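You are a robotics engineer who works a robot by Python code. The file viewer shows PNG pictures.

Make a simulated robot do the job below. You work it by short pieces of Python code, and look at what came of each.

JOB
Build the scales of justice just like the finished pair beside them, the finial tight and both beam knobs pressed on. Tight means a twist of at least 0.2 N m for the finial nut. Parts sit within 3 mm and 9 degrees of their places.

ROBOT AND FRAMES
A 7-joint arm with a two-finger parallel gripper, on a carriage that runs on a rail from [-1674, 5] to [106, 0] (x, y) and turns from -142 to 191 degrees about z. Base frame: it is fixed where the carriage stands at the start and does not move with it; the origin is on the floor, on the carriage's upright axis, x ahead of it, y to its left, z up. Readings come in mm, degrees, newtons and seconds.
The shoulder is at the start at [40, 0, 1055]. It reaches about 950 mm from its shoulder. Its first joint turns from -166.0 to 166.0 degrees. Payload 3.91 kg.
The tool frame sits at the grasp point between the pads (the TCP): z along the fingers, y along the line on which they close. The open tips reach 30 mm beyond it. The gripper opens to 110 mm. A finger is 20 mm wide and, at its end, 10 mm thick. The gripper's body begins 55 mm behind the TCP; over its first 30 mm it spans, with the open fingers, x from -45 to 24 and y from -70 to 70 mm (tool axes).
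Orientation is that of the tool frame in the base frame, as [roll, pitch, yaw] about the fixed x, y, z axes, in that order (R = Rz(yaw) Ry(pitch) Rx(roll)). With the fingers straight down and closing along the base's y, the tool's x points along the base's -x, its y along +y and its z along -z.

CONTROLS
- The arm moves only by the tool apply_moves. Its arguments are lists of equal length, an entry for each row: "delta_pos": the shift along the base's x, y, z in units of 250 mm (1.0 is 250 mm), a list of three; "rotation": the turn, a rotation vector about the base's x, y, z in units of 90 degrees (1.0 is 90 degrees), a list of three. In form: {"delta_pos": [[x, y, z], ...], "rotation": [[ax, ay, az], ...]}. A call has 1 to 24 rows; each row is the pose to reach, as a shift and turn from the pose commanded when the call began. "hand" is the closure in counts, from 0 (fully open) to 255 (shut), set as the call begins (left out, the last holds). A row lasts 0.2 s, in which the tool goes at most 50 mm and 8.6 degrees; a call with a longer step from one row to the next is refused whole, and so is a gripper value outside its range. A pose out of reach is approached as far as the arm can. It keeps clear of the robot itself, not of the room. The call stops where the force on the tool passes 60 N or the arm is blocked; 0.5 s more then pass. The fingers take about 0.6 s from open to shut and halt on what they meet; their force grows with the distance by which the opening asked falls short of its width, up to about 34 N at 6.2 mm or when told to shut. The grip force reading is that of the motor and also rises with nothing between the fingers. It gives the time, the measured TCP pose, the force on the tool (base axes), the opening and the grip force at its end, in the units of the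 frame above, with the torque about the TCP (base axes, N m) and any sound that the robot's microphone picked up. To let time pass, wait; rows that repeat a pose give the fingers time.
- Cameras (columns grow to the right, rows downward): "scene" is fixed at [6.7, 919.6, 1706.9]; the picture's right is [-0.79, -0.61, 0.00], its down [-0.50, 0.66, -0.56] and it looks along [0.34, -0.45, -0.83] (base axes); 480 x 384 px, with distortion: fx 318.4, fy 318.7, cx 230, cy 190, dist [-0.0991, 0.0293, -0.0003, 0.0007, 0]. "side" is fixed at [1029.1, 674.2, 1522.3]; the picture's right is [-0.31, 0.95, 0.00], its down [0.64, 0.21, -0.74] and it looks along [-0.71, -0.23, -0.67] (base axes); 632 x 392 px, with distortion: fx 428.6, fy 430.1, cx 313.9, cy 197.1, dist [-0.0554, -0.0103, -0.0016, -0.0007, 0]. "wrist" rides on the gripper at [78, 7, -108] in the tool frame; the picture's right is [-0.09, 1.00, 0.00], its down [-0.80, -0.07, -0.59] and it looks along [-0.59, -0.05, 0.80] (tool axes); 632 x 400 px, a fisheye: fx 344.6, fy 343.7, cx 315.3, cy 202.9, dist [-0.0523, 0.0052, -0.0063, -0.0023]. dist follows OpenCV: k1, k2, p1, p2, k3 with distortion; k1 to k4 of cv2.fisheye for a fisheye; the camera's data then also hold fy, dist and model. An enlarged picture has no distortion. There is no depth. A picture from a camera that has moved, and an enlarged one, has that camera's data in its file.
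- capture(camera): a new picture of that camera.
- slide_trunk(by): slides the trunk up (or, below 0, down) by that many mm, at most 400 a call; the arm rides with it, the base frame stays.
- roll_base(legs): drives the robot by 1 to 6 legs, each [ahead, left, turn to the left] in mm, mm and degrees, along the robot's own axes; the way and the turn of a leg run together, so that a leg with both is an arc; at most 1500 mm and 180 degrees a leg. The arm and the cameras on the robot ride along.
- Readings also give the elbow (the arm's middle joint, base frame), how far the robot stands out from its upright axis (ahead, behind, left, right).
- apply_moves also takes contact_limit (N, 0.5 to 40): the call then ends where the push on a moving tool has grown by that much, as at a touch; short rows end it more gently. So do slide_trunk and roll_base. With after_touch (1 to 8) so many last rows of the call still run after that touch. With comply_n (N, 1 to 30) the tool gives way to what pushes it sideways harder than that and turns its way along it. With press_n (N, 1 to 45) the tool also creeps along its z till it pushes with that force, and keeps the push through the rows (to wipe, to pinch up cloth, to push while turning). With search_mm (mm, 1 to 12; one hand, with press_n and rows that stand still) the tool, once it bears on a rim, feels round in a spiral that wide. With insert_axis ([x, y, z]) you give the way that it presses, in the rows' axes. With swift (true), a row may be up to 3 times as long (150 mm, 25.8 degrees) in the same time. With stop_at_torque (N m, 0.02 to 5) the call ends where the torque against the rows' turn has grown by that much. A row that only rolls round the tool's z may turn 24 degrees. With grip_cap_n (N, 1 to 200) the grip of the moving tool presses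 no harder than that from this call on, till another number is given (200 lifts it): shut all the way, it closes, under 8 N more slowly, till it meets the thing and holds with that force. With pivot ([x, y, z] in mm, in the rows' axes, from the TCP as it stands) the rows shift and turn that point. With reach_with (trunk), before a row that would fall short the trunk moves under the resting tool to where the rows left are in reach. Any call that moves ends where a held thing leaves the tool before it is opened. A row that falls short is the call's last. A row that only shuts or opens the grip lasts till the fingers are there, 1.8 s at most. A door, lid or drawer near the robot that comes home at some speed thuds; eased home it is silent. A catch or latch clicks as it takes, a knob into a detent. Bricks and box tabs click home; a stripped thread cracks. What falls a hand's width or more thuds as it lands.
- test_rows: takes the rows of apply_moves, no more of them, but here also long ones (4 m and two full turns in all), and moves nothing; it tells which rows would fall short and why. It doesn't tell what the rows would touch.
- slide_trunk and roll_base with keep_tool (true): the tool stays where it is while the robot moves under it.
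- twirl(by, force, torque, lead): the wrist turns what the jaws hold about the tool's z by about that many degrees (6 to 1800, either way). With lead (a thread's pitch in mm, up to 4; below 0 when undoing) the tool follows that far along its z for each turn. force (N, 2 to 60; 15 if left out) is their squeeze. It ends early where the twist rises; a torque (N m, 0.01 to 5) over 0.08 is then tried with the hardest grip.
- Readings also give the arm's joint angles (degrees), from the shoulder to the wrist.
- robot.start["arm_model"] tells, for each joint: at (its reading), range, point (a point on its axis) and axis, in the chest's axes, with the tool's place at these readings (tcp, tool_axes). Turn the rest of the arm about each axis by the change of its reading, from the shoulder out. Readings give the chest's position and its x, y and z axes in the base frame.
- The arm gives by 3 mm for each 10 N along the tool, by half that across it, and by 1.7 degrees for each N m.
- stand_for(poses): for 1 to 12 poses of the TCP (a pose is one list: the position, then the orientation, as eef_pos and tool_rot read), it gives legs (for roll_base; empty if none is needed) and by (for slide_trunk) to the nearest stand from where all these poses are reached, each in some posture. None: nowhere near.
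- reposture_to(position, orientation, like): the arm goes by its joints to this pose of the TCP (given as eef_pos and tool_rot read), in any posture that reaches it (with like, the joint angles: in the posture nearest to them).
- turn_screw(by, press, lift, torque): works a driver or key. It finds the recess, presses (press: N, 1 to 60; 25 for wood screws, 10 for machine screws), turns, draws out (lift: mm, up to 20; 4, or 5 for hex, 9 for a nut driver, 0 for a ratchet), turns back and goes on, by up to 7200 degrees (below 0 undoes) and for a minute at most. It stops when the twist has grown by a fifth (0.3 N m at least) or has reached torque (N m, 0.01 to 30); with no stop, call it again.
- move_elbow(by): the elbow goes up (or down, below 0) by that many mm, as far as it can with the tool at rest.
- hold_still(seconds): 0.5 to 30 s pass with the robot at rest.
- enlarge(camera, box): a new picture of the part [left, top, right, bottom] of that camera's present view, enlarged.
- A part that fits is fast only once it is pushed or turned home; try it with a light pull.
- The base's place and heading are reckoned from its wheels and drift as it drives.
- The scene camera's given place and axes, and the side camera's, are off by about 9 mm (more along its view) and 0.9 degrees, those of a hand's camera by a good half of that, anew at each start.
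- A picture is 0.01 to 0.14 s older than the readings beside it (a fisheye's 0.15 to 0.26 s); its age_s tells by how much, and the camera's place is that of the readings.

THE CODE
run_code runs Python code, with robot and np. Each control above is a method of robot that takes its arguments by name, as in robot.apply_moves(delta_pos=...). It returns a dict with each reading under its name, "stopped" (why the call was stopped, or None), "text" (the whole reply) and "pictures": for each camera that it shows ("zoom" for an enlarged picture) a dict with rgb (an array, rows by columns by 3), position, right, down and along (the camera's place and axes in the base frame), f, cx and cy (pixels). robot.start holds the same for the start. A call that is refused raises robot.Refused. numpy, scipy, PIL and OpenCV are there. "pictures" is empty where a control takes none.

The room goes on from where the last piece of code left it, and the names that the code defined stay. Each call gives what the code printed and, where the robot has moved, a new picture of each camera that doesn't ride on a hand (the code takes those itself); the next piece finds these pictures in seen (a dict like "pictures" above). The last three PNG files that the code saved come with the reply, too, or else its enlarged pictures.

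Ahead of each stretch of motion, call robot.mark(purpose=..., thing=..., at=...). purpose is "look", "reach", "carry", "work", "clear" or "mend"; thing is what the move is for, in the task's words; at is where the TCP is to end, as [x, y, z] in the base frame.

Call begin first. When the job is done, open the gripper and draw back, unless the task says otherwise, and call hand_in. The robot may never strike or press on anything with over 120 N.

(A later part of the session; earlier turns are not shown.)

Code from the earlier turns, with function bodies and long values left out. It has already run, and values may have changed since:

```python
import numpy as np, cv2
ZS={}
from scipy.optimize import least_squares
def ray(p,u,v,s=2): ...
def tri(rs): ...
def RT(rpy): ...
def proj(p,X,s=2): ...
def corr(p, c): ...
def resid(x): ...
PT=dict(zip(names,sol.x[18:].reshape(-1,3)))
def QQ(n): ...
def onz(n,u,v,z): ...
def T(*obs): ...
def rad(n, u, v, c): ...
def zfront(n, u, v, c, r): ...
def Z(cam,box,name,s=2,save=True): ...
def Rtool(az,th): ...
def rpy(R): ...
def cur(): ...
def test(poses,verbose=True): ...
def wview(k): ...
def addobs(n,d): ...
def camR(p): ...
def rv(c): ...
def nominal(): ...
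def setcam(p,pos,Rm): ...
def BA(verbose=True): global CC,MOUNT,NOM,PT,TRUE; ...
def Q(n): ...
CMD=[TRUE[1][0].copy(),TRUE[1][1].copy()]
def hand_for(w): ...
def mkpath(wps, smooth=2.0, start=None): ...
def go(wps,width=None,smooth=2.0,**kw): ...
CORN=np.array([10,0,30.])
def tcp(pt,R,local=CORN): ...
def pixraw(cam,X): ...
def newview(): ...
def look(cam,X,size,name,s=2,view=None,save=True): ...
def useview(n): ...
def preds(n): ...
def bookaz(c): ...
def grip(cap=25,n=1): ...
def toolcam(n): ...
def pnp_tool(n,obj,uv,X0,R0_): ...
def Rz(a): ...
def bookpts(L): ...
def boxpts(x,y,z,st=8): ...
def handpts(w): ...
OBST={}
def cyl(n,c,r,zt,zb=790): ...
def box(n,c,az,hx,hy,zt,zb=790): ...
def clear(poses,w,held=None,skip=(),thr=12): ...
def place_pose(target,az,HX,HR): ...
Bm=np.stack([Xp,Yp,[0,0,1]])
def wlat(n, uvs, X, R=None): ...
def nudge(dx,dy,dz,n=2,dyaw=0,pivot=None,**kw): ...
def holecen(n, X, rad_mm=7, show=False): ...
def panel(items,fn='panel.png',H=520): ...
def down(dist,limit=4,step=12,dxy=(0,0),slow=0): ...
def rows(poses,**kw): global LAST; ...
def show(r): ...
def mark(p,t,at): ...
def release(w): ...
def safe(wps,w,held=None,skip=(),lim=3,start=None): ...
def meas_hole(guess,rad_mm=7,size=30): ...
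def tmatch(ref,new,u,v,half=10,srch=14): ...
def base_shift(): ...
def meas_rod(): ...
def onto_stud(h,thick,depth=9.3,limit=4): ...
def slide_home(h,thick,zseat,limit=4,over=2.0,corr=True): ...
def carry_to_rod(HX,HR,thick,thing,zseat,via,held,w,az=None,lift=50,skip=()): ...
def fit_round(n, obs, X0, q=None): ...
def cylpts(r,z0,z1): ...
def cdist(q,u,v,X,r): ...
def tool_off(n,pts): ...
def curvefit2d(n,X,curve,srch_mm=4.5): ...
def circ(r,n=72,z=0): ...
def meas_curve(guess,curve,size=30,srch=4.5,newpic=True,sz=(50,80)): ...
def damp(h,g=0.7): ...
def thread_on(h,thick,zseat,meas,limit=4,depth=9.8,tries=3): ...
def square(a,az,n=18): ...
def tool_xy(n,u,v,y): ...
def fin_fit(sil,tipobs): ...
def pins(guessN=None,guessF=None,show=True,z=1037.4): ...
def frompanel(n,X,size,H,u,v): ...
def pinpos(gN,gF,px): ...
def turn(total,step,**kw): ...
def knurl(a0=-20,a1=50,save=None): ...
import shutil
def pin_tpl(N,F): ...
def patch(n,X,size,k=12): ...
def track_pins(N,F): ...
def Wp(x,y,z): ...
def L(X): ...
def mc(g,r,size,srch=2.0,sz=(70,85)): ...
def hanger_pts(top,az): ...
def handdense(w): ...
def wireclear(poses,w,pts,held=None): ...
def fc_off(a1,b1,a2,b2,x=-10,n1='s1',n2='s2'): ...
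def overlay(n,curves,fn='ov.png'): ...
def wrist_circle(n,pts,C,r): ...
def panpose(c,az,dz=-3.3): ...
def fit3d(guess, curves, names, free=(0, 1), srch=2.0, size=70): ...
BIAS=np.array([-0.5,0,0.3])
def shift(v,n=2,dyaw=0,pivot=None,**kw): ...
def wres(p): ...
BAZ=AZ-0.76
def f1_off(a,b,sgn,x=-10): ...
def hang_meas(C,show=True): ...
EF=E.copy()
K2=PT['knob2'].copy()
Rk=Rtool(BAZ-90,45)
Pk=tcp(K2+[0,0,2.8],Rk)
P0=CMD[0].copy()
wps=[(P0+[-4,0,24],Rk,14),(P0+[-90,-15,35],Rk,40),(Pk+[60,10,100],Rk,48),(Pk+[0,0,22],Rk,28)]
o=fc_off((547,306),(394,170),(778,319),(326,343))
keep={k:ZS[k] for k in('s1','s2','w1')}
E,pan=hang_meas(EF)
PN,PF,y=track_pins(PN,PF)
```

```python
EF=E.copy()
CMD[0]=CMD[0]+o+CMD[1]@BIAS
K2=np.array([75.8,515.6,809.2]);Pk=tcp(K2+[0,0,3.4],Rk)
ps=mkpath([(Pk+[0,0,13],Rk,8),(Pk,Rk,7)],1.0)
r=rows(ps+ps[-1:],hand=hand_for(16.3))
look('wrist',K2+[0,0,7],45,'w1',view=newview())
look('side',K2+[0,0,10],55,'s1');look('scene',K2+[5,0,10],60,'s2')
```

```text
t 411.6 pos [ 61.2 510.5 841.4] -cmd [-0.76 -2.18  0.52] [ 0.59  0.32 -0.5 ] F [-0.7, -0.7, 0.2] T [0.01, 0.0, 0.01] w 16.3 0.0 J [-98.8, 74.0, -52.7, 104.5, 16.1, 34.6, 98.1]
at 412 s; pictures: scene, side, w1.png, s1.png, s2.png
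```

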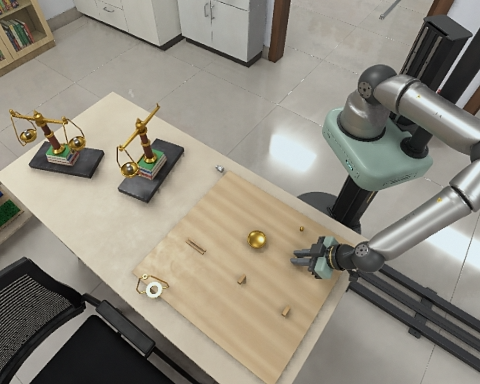

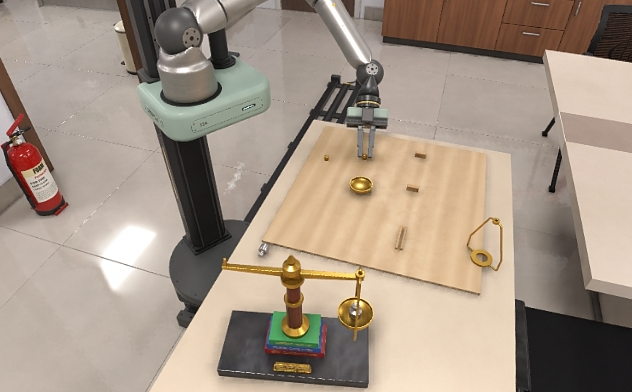

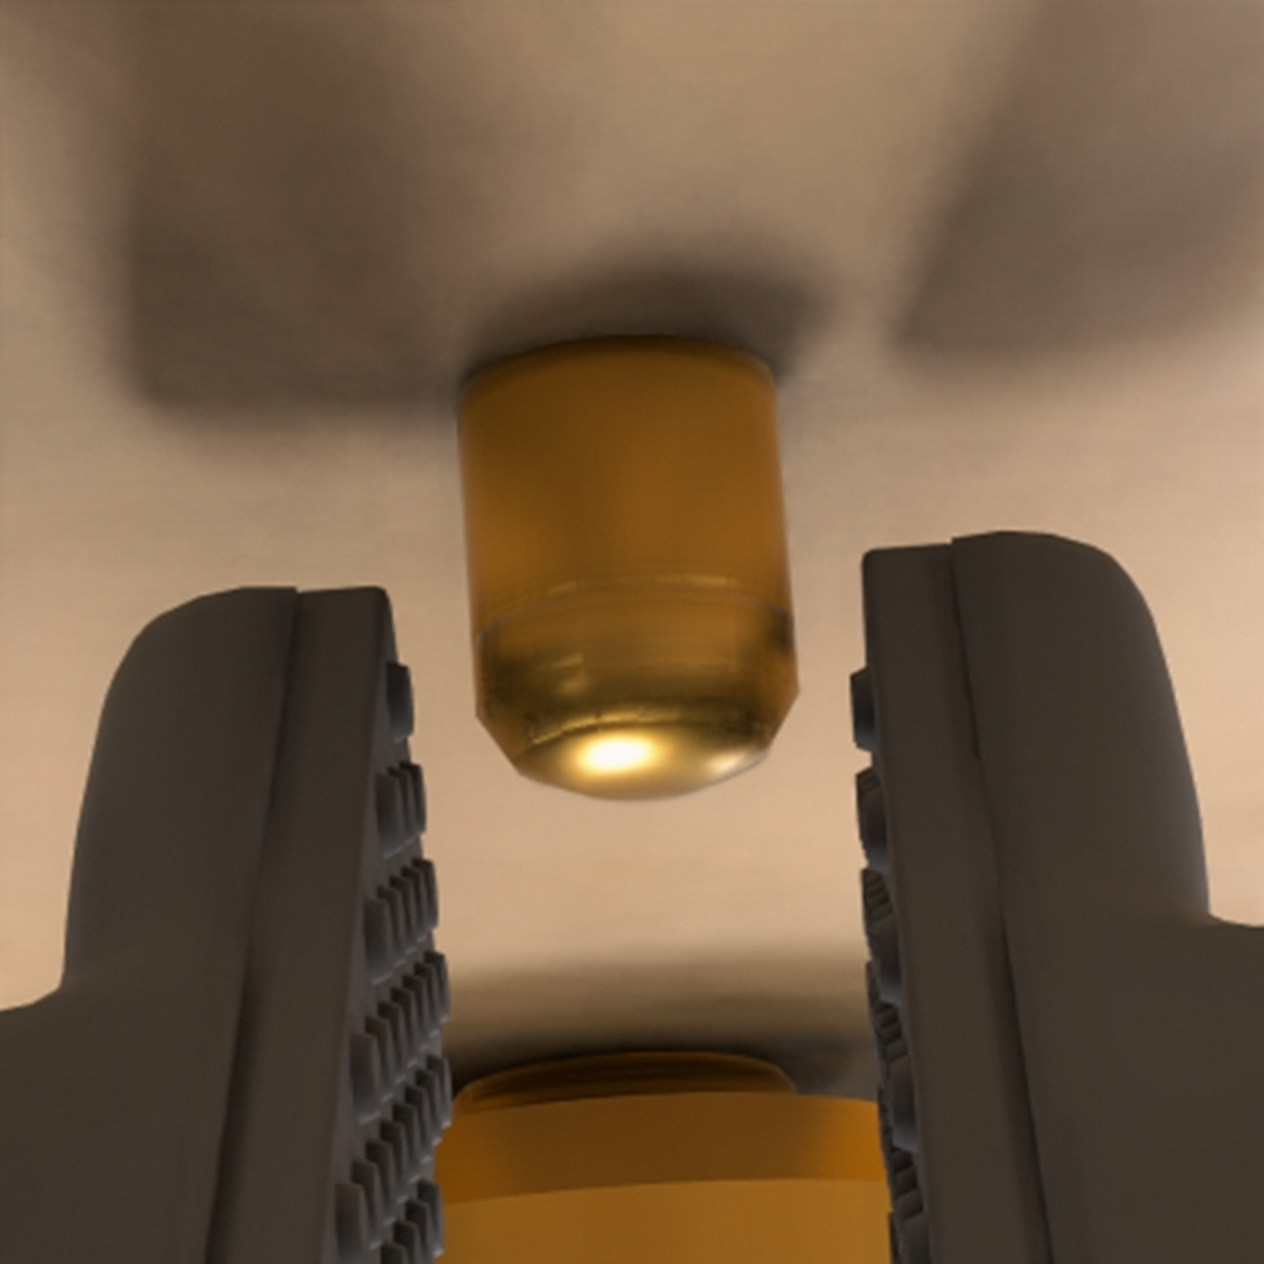

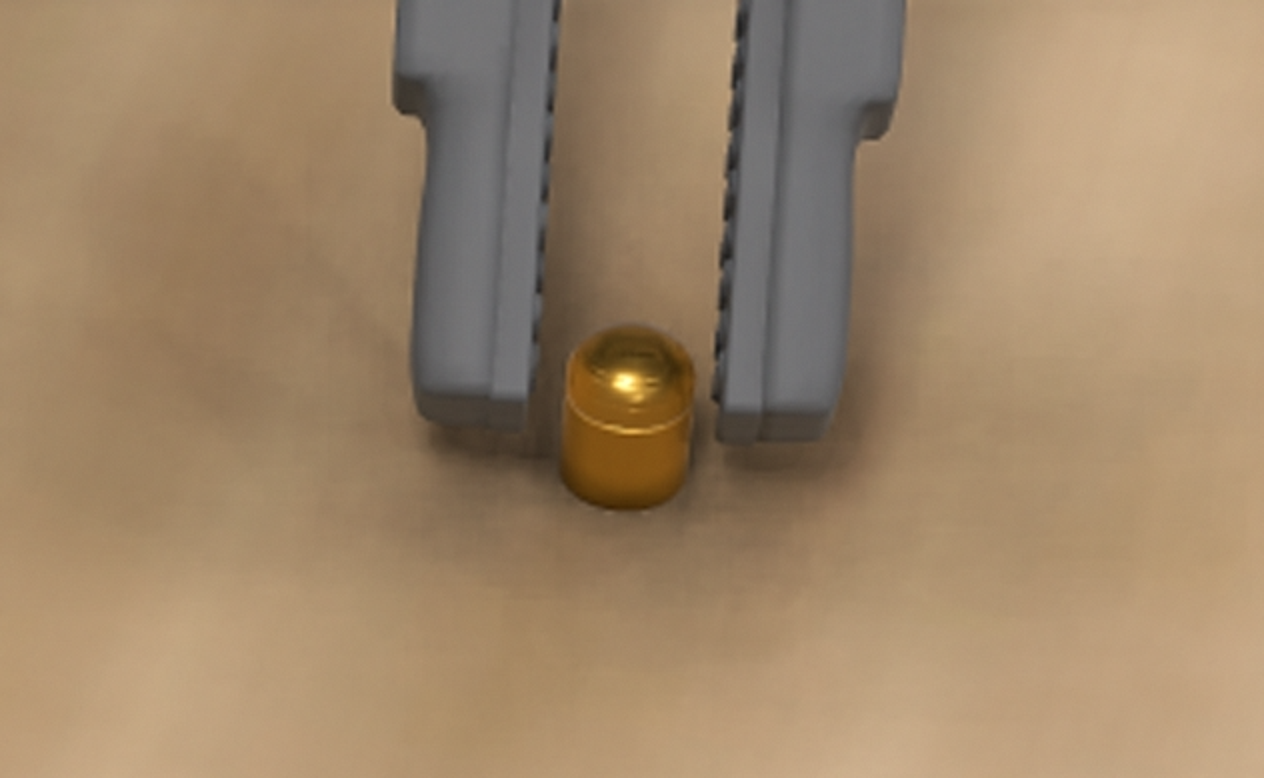

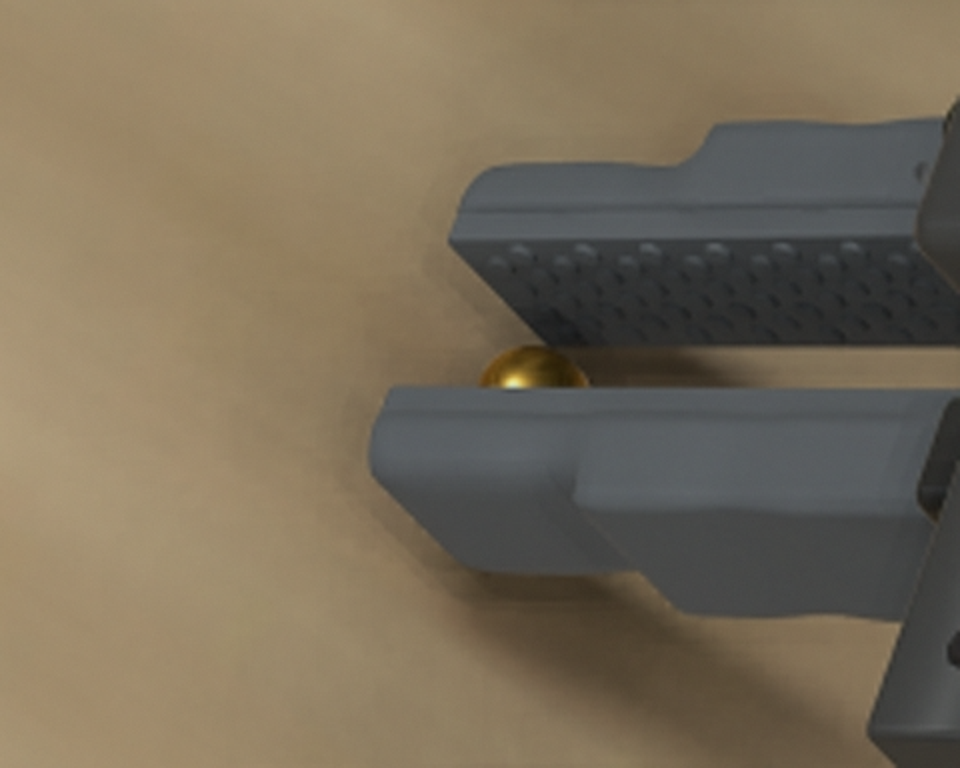

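```python
o=fc_off((529,398),(449,241),(724,410),(392,387))
CMD[0]=CMD[0]+o+CMD[1]@BIAS
print('corner vs knob base (fwd,left,up)',Rz(BAZ-90).T@(CMD[0]+CMD[1]@CORN-K2))
```

```text
gap 17.7 [0.2, 0.2] [0.2, 0.2] true-CMD [-0.7  -1.08  0.34] tool [ 0.4  -0.91 -0.88]
corner vs knob base (fwd,left,up) [-0.34 -0.91  3.88]
at 412 s; pictures: none, as the robot has not moved
```

```python
P=CMD[0]+[0,0,-0.8]
r=rows([(P,Rk)]*4,hand=255,grip_cap_n=30)
look('wrist',K2+[0,0,7],45,'w1',view=newview())
look('side',K2+[0,0,10],55,'s1')
```

```text
t 413.2 pos [ 60.6 510.9 839.7] -cmd [-1.22 -0.81 -0.86] [ 0.59  0.32 -0.5 ] F [0.4, -0.5, 0.7] T [0.01, -0.01, 0.0] w 11.0 30.8 J [-98.8, 74.1, -52.6, 104.4, 16.1, 34.5, 98.2] 
   >> ['mean force: [-0.09, 0.17, 0.28]']
at 413 s; pictures: scene, side, w1.png, s1.png
```

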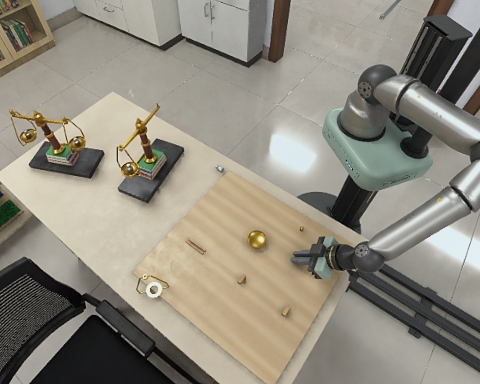

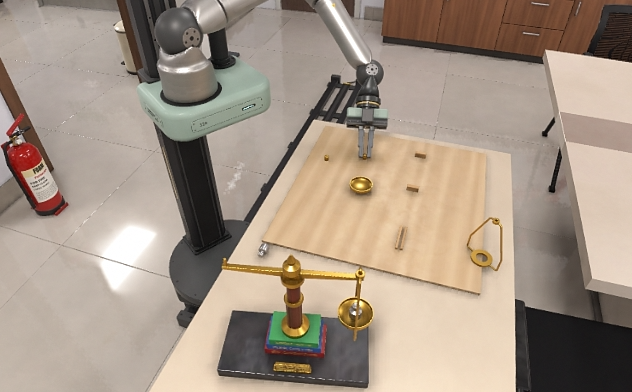

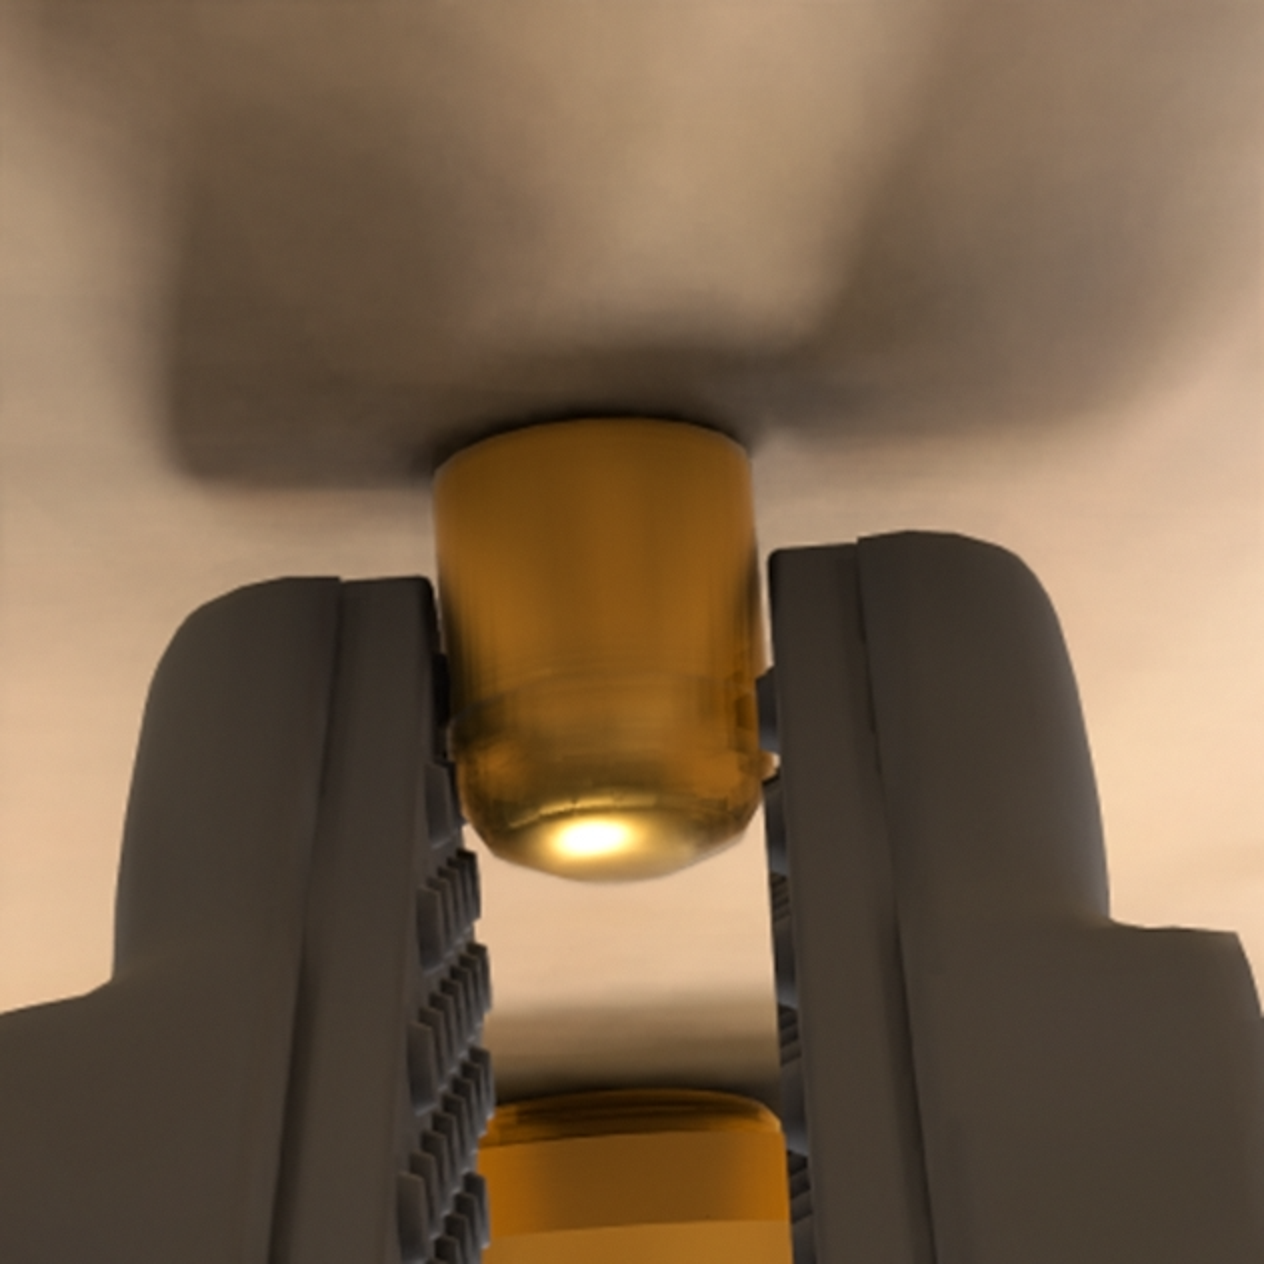

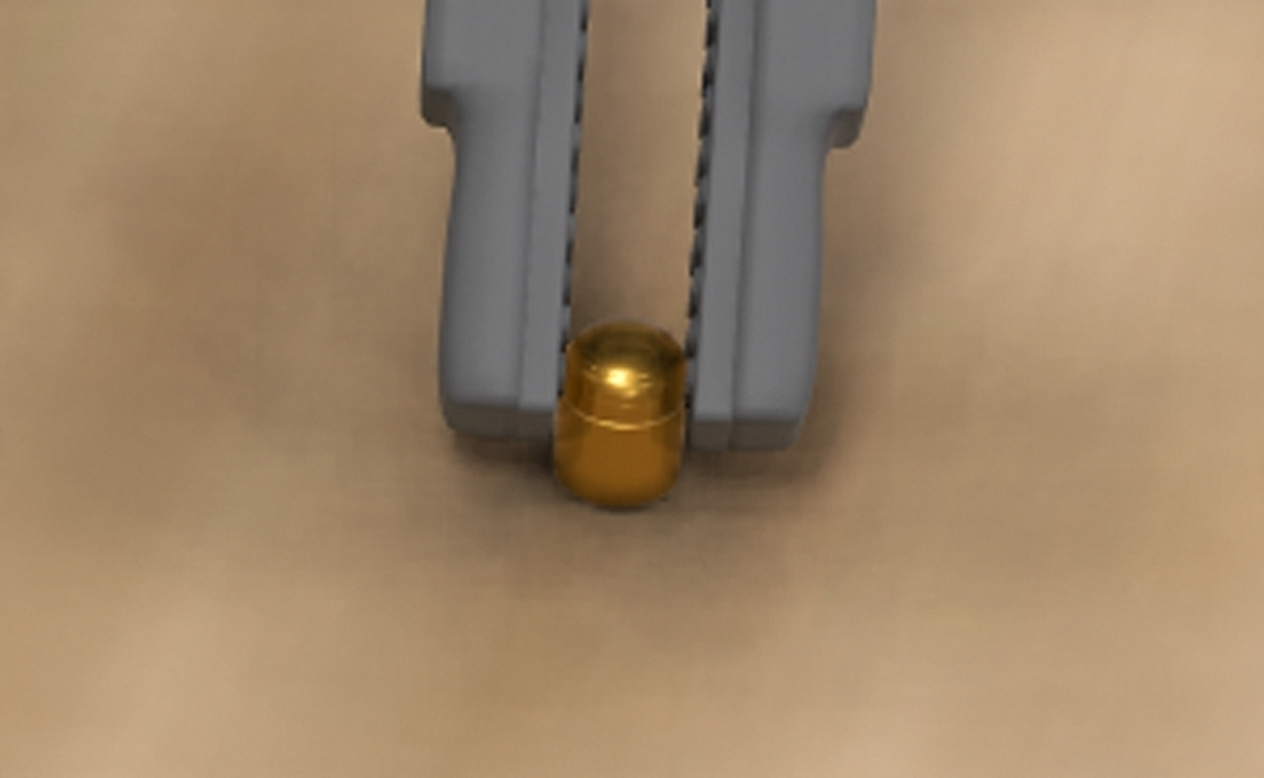

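```python
fk=Rz(BAZ-90)@[1,0,0]
HXk=CORN+Rk.T@(-0.3*fk+[0,0,-2.85]);print(HXk)
heldk=cylpts(5.8,0,14)@Rk+HXk
P=CMD[0].copy();Pt=PF+[0,0,6.5]-Rk@HXk
wps=[(P+[4,0,45],Rk,25),(Pt+[-170,-25,10],Rk,48),(Pt+[-35,-5,14],Rk,40),(Pt,Rk,15)]
if safe(wps,11,heldk,skip=('knob2','board')):
    mark('carry','knob',Pt-[0,0,13.5])
    r=go(wps);del OBST['knob2']
    C=CMD[0]+CMD[1]@HXk
    look('wrist',C+[0,0,-2],45,'w1',view=newview())
    look('side',C+[0,0,-2],45,'s1');look('scene',C+[0,0,-2],70,'s2')
```

```text
[12.23  0.   31.8 ]
clearance {'pinF': (5.1, 19, [12.0, 0.0, 32.0])} of 20
t 417.7 pos [ 623.9  614.2 1073.8] -cmd [-0.25 -1.88 -1.43] [ 0.59  0.32 -0.5 ] F [0.1, 0.4, -0.6] T [0.0, 0.02, -0.01] w 11.0 30.1 J [-23.6, 57.2, -44.4, 65.9, 5.8, 33.0, 47.2]
at 418 s; pictures: scene, side, w1.png, s1.png, s2.png
```

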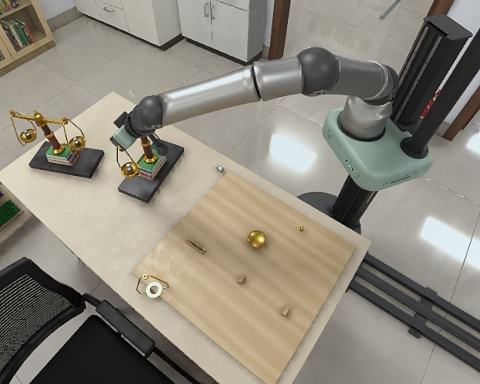

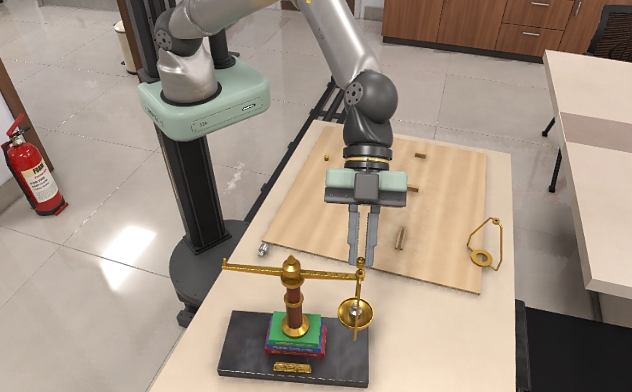

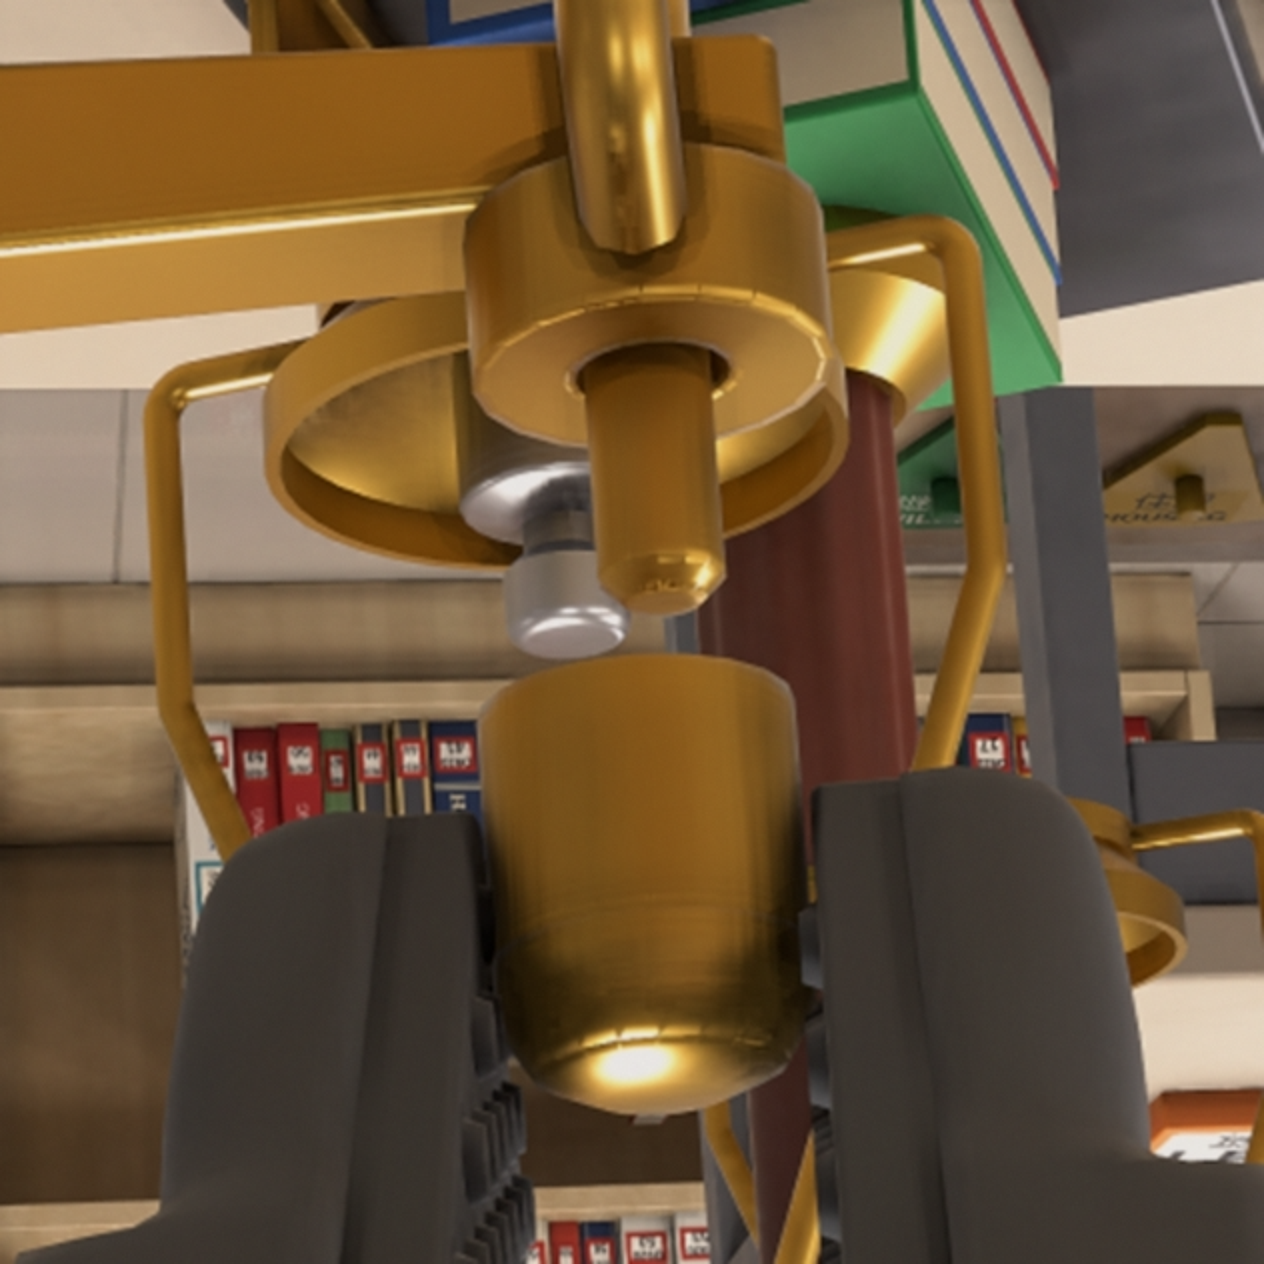

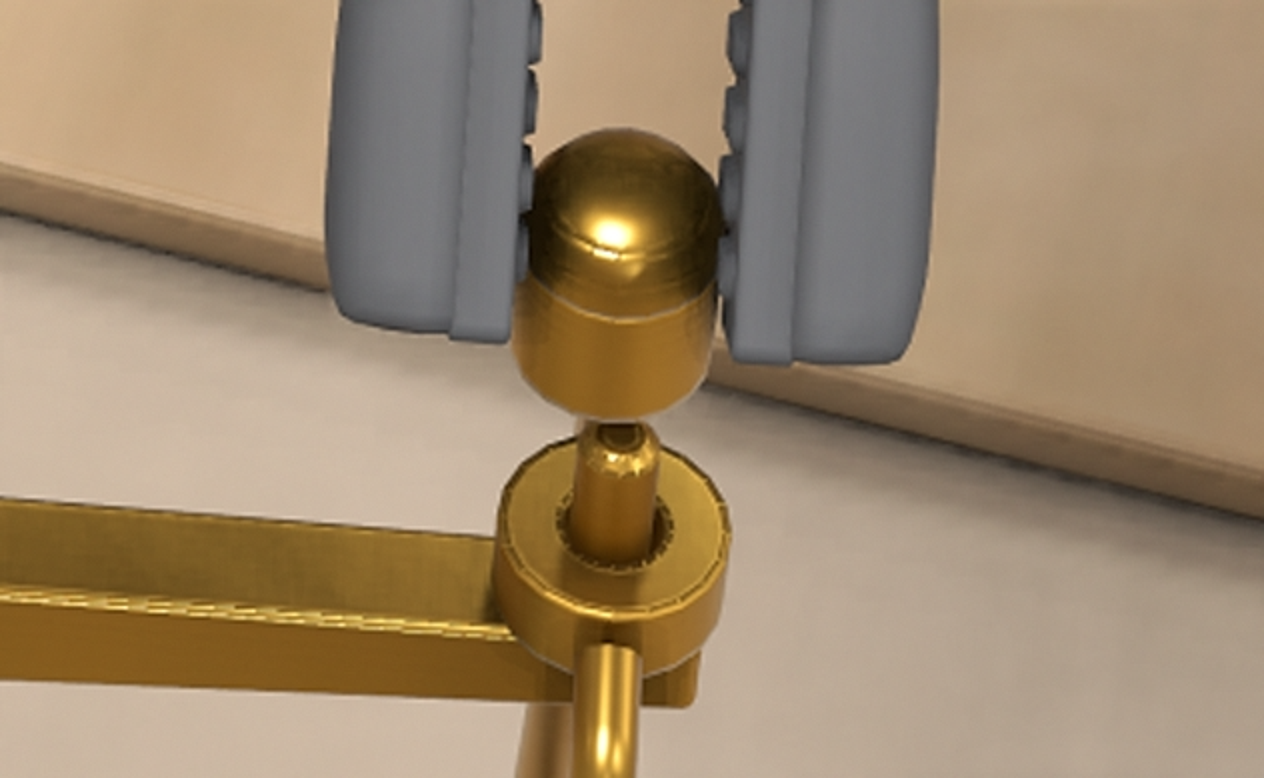

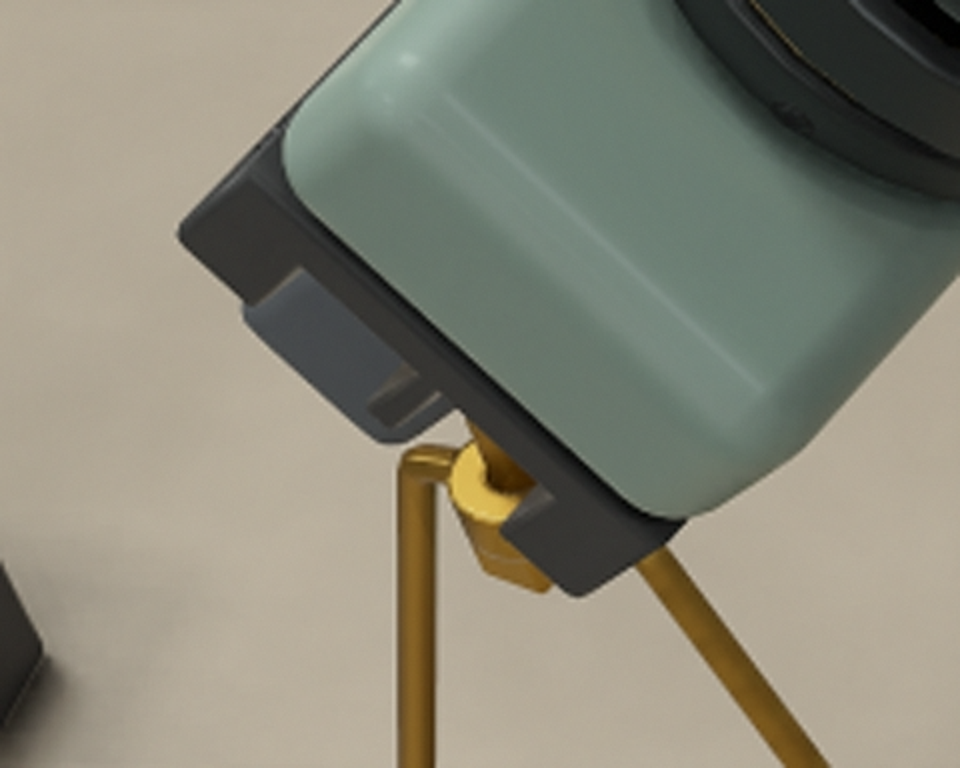

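```python
def rel(X0,obs):
    def f(d): return np.concatenate([(proj(Q(n),X0+d)[0]-proj(Q(n),X0)[0]-(np.array(b)-np.array(a)))/(Q(n)['f']*2/((X0-Q(n)['position'])@Q(n)['along'])) for n,a,b in obs])
    s=least_squares(f,np.zeros(3));print('knob-pin (x\',y\',z)',(Bm@s.x).round(2),'res',np.round(s.fun,2));return s.x
d=rel(PF,[('s1',(621,437),(612,342)),('w1',(664,597),(637,711))])
print(proj(Q('s1'),PF),proj(Q('w1'),PF))
```

```text
knob-pin (x',y',z) [-2.69 -1.01  5.35] res [-0.1  -0.01  0.1  -0.01]
[[621.3  433.71]] [[626.35 543.51]]
at 418 s; pictures: none, as the robot has not moved
```

```python
CMD[0]=CMD[0]+(PF+d-C)
P=CMD[0].copy();v=Bm.T@[2.4,0.9,-3.2]
r=rows([(P+v*[0.6,0.6,0.4],Rk),(P+v,Rk),(P+v,Rk),(P+v,Rk)])
look('wrist',PF+[0,0,2],40,'w1',view=newview())
look('side',PF+[0,0,2],40,'s1')
```

```text
t 418.6 pos [ 625.1  616.5 1071.7] -cmd [1.21 0.59 0.82] [ 0.59  0.32 -0.5 ] F [-0.9, 0.5, 0.9] T [-0.01, 0.01, -0.02] w 11.0 30.0 J [-23.1, 57.9, -44.3, 65.2, 5.9, 33.1, 47.3] 
   >> ['mean force: [-0.15, 0.11, 0.19]']
at 419 s; pictures: scene, side, w1.png, s1.png
```

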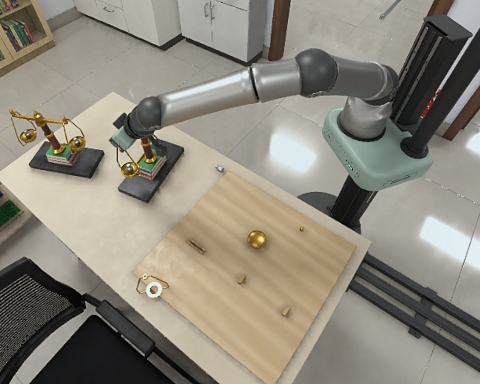

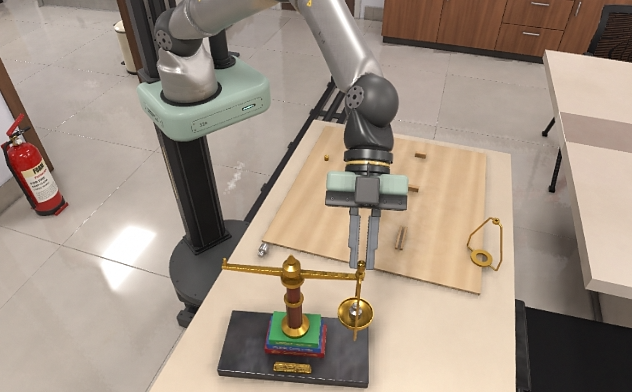

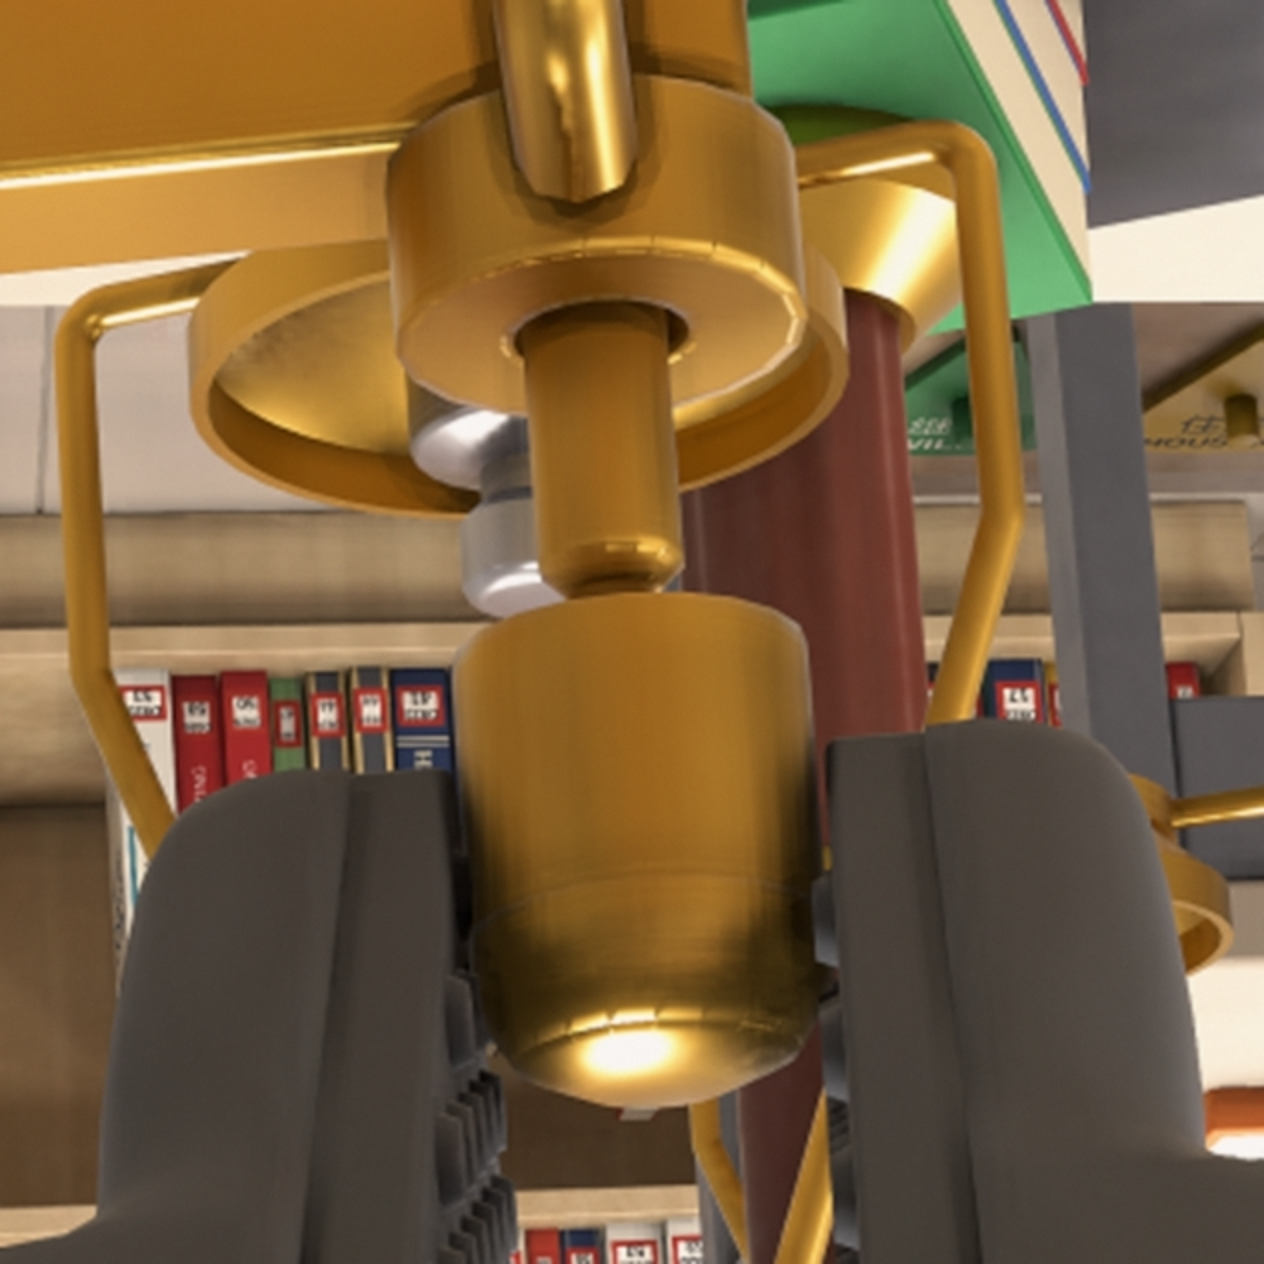

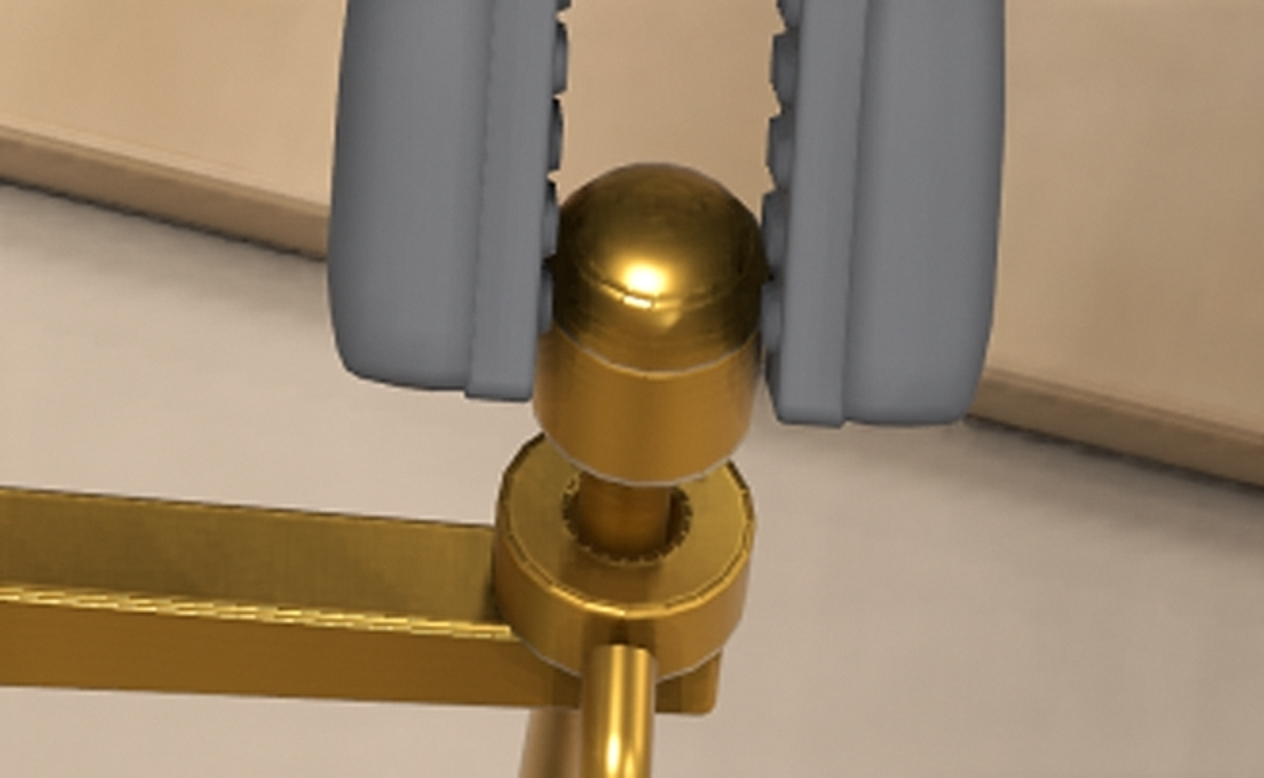

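```python
a=proj(Q('s1'),PF)[0]+[0,3.5]
d=rel(PF,[('s1',a,(645,400)),('w1',(613,590),(630,654))])
```

```text
knob-pin (x',y',z) [0.56 0.43 2.06] res [-0.02 -0.    0.02 -0.  ]
at 419 s; pictures: none, as the robot has not moved
```

```python
CMD[0]=CMD[0]+(PF+d-(CMD[0]+CMD[1]@HXk))
P=CMD[0].copy();lat=Bm.T@[-0.35,-0.3,0]
mark('work','knob',P+[0,0,-9.3])
r=rows([(P+lat+[0,0,-z],Rk) for z in(1.2,2.4,3.8,5.2,6.6,8.0,9.3)],contact_limit=5)
print('went',P[2]-CMD[0][2], 'knob bottom',L(CMD[0]+CMD[1]@HXk))
look('wrist',PF+[0,0,-1],40,'w1',view=newview())
look('side',PF+[0,0,0],40,'s1')
```

```text
t 420.3 pos [ 626.7  615.3 1060.6] -cmd [ 2.37 -0.96 -0.89] [ 0.59  0.32 -0.5 ] F [-0.4, -0.2, -0.8] T [-0.04, 0.01, 0.01] w 11.0 30.1 J [-23.3, 58.5, -44.2, 65.8, 6.0, 32.1, 47.7] 
went 9.299999999999955 knob bottom [   1.49   99.55 1030.36]
at 420 s; pictures: scene, side, w1.png, s1.png
```

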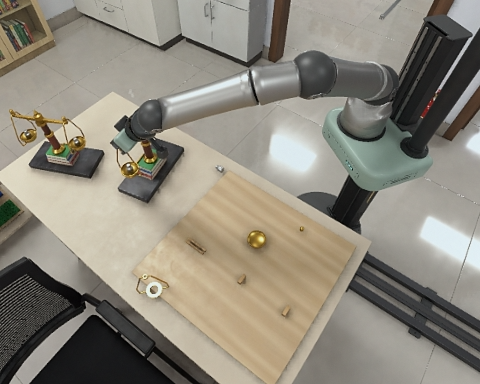

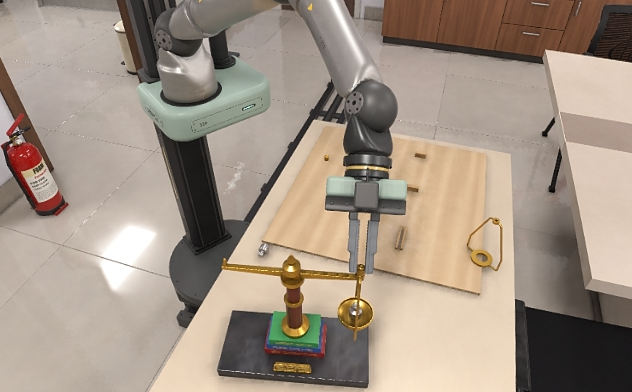

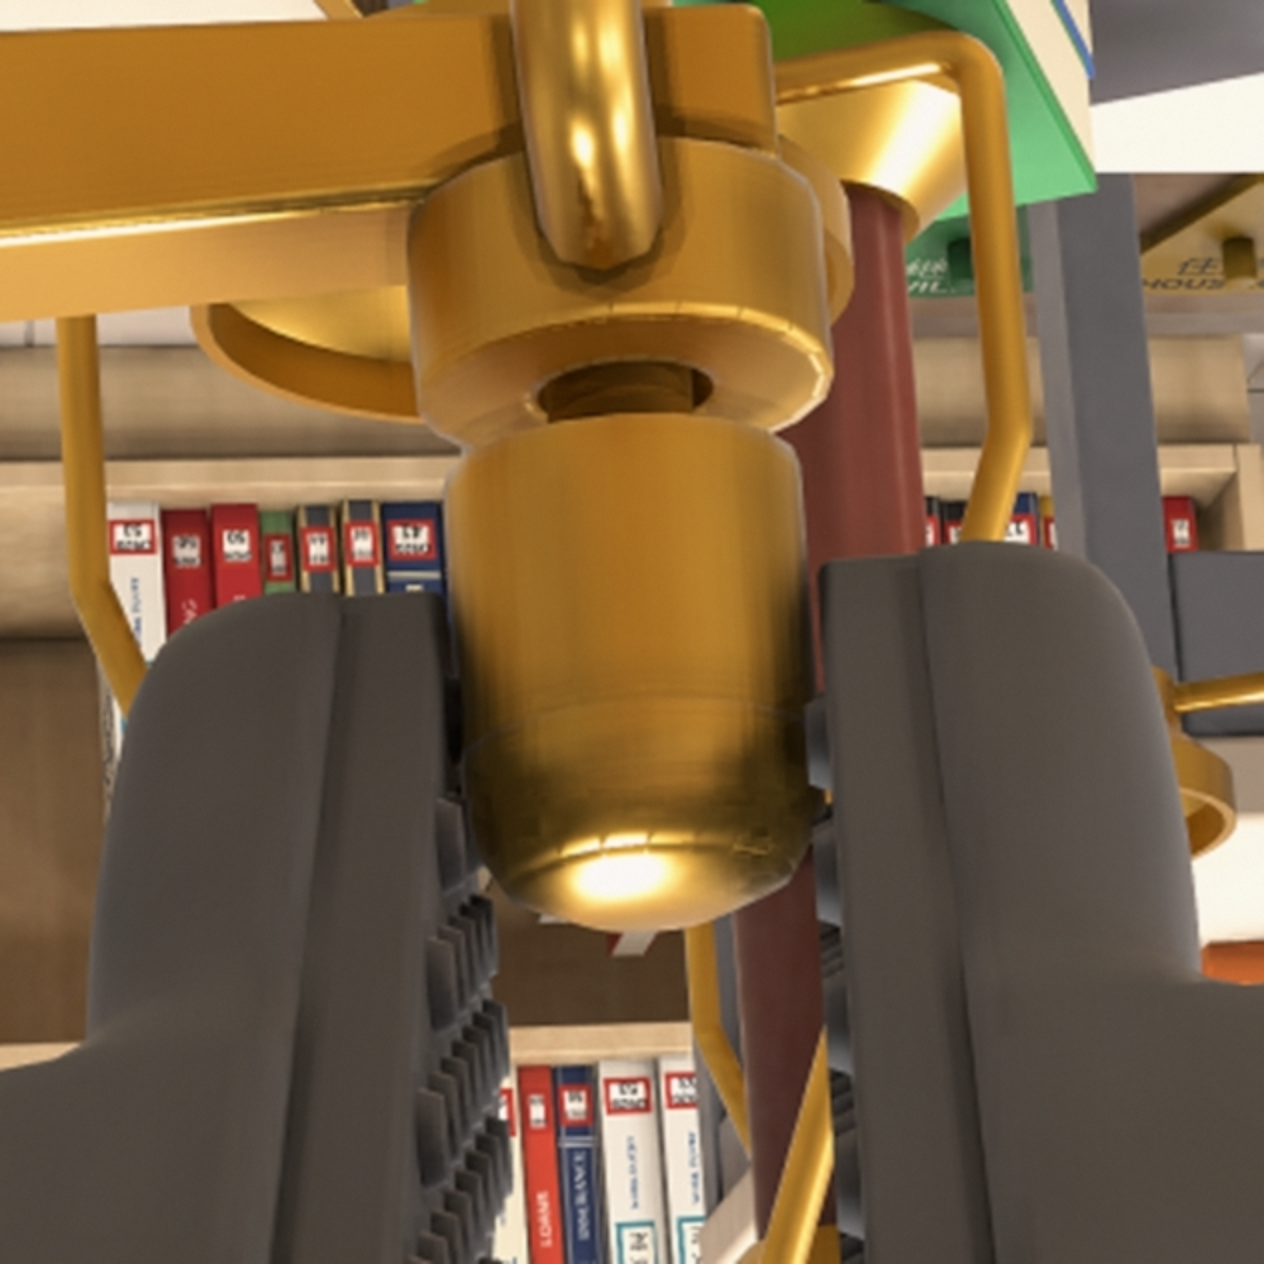

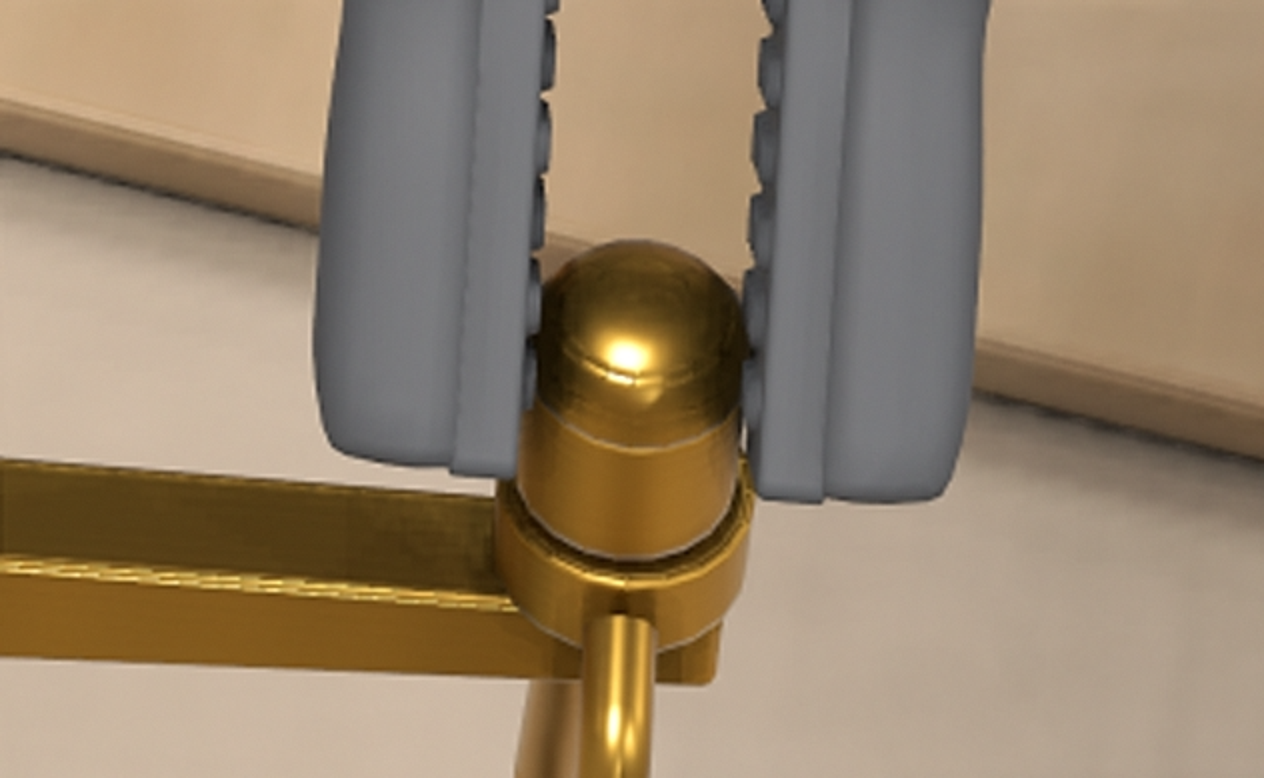

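```python
P=CMD[0].copy();PK0=P.copy()
r=rows([(P+fk*0.3*max(0,z-0.8)+[0,0,-z],Rk) for z in(0.7,1.4,2.1,2.8,3.5,4.2)],contact_limit=12)
print(r['text'][-400:]);print('went',P[2]-CMD[0][2])
look('wrist',PF+[0,0,-1],40,'w1',view=newview())
look('side',PF+[0,0,0],40,'s1')
```

```text
t 421.9 pos [ 625.3  615.4 1060. ] -cmd [-0.02 -1.07  2.71] [ 0.59 -0.08 -0.37] F [0.9, -0.1, 5.9] T [-0.04, -0.08, 0.0] w 11.0 30.6 J [-23.2, 58.8, -44.3, 65.6, 6.0, 32.0, 47.8] 
   >> ['heard: snap']
: [-23.2, 58.8, -44.3, 65.6, 6.0, 32.0, 47.8]
elbow: [218.9, 361.3, 1300.8]
joints allow a turn about the tool's z of: [150.0, -260.0]
trunk travel left (down, up): [-573.0, 17.0]
robot x, y, heading: [103.1, 2.0, 55.7]
stands out: [834.0, 1212.0, 1714.0, 240.0]
chest position: [105.6, -0.9, 1126.4]
chest axes: [[0.5631, 0.8264, 0.0003], [-0.8264, 0.5631, 0.0], [-0.0002, -0.0003, 1.0]]
heard: snap
went 4.2000000000000455
at 422 s; pictures: scene, side, w1.png, s1.png
```

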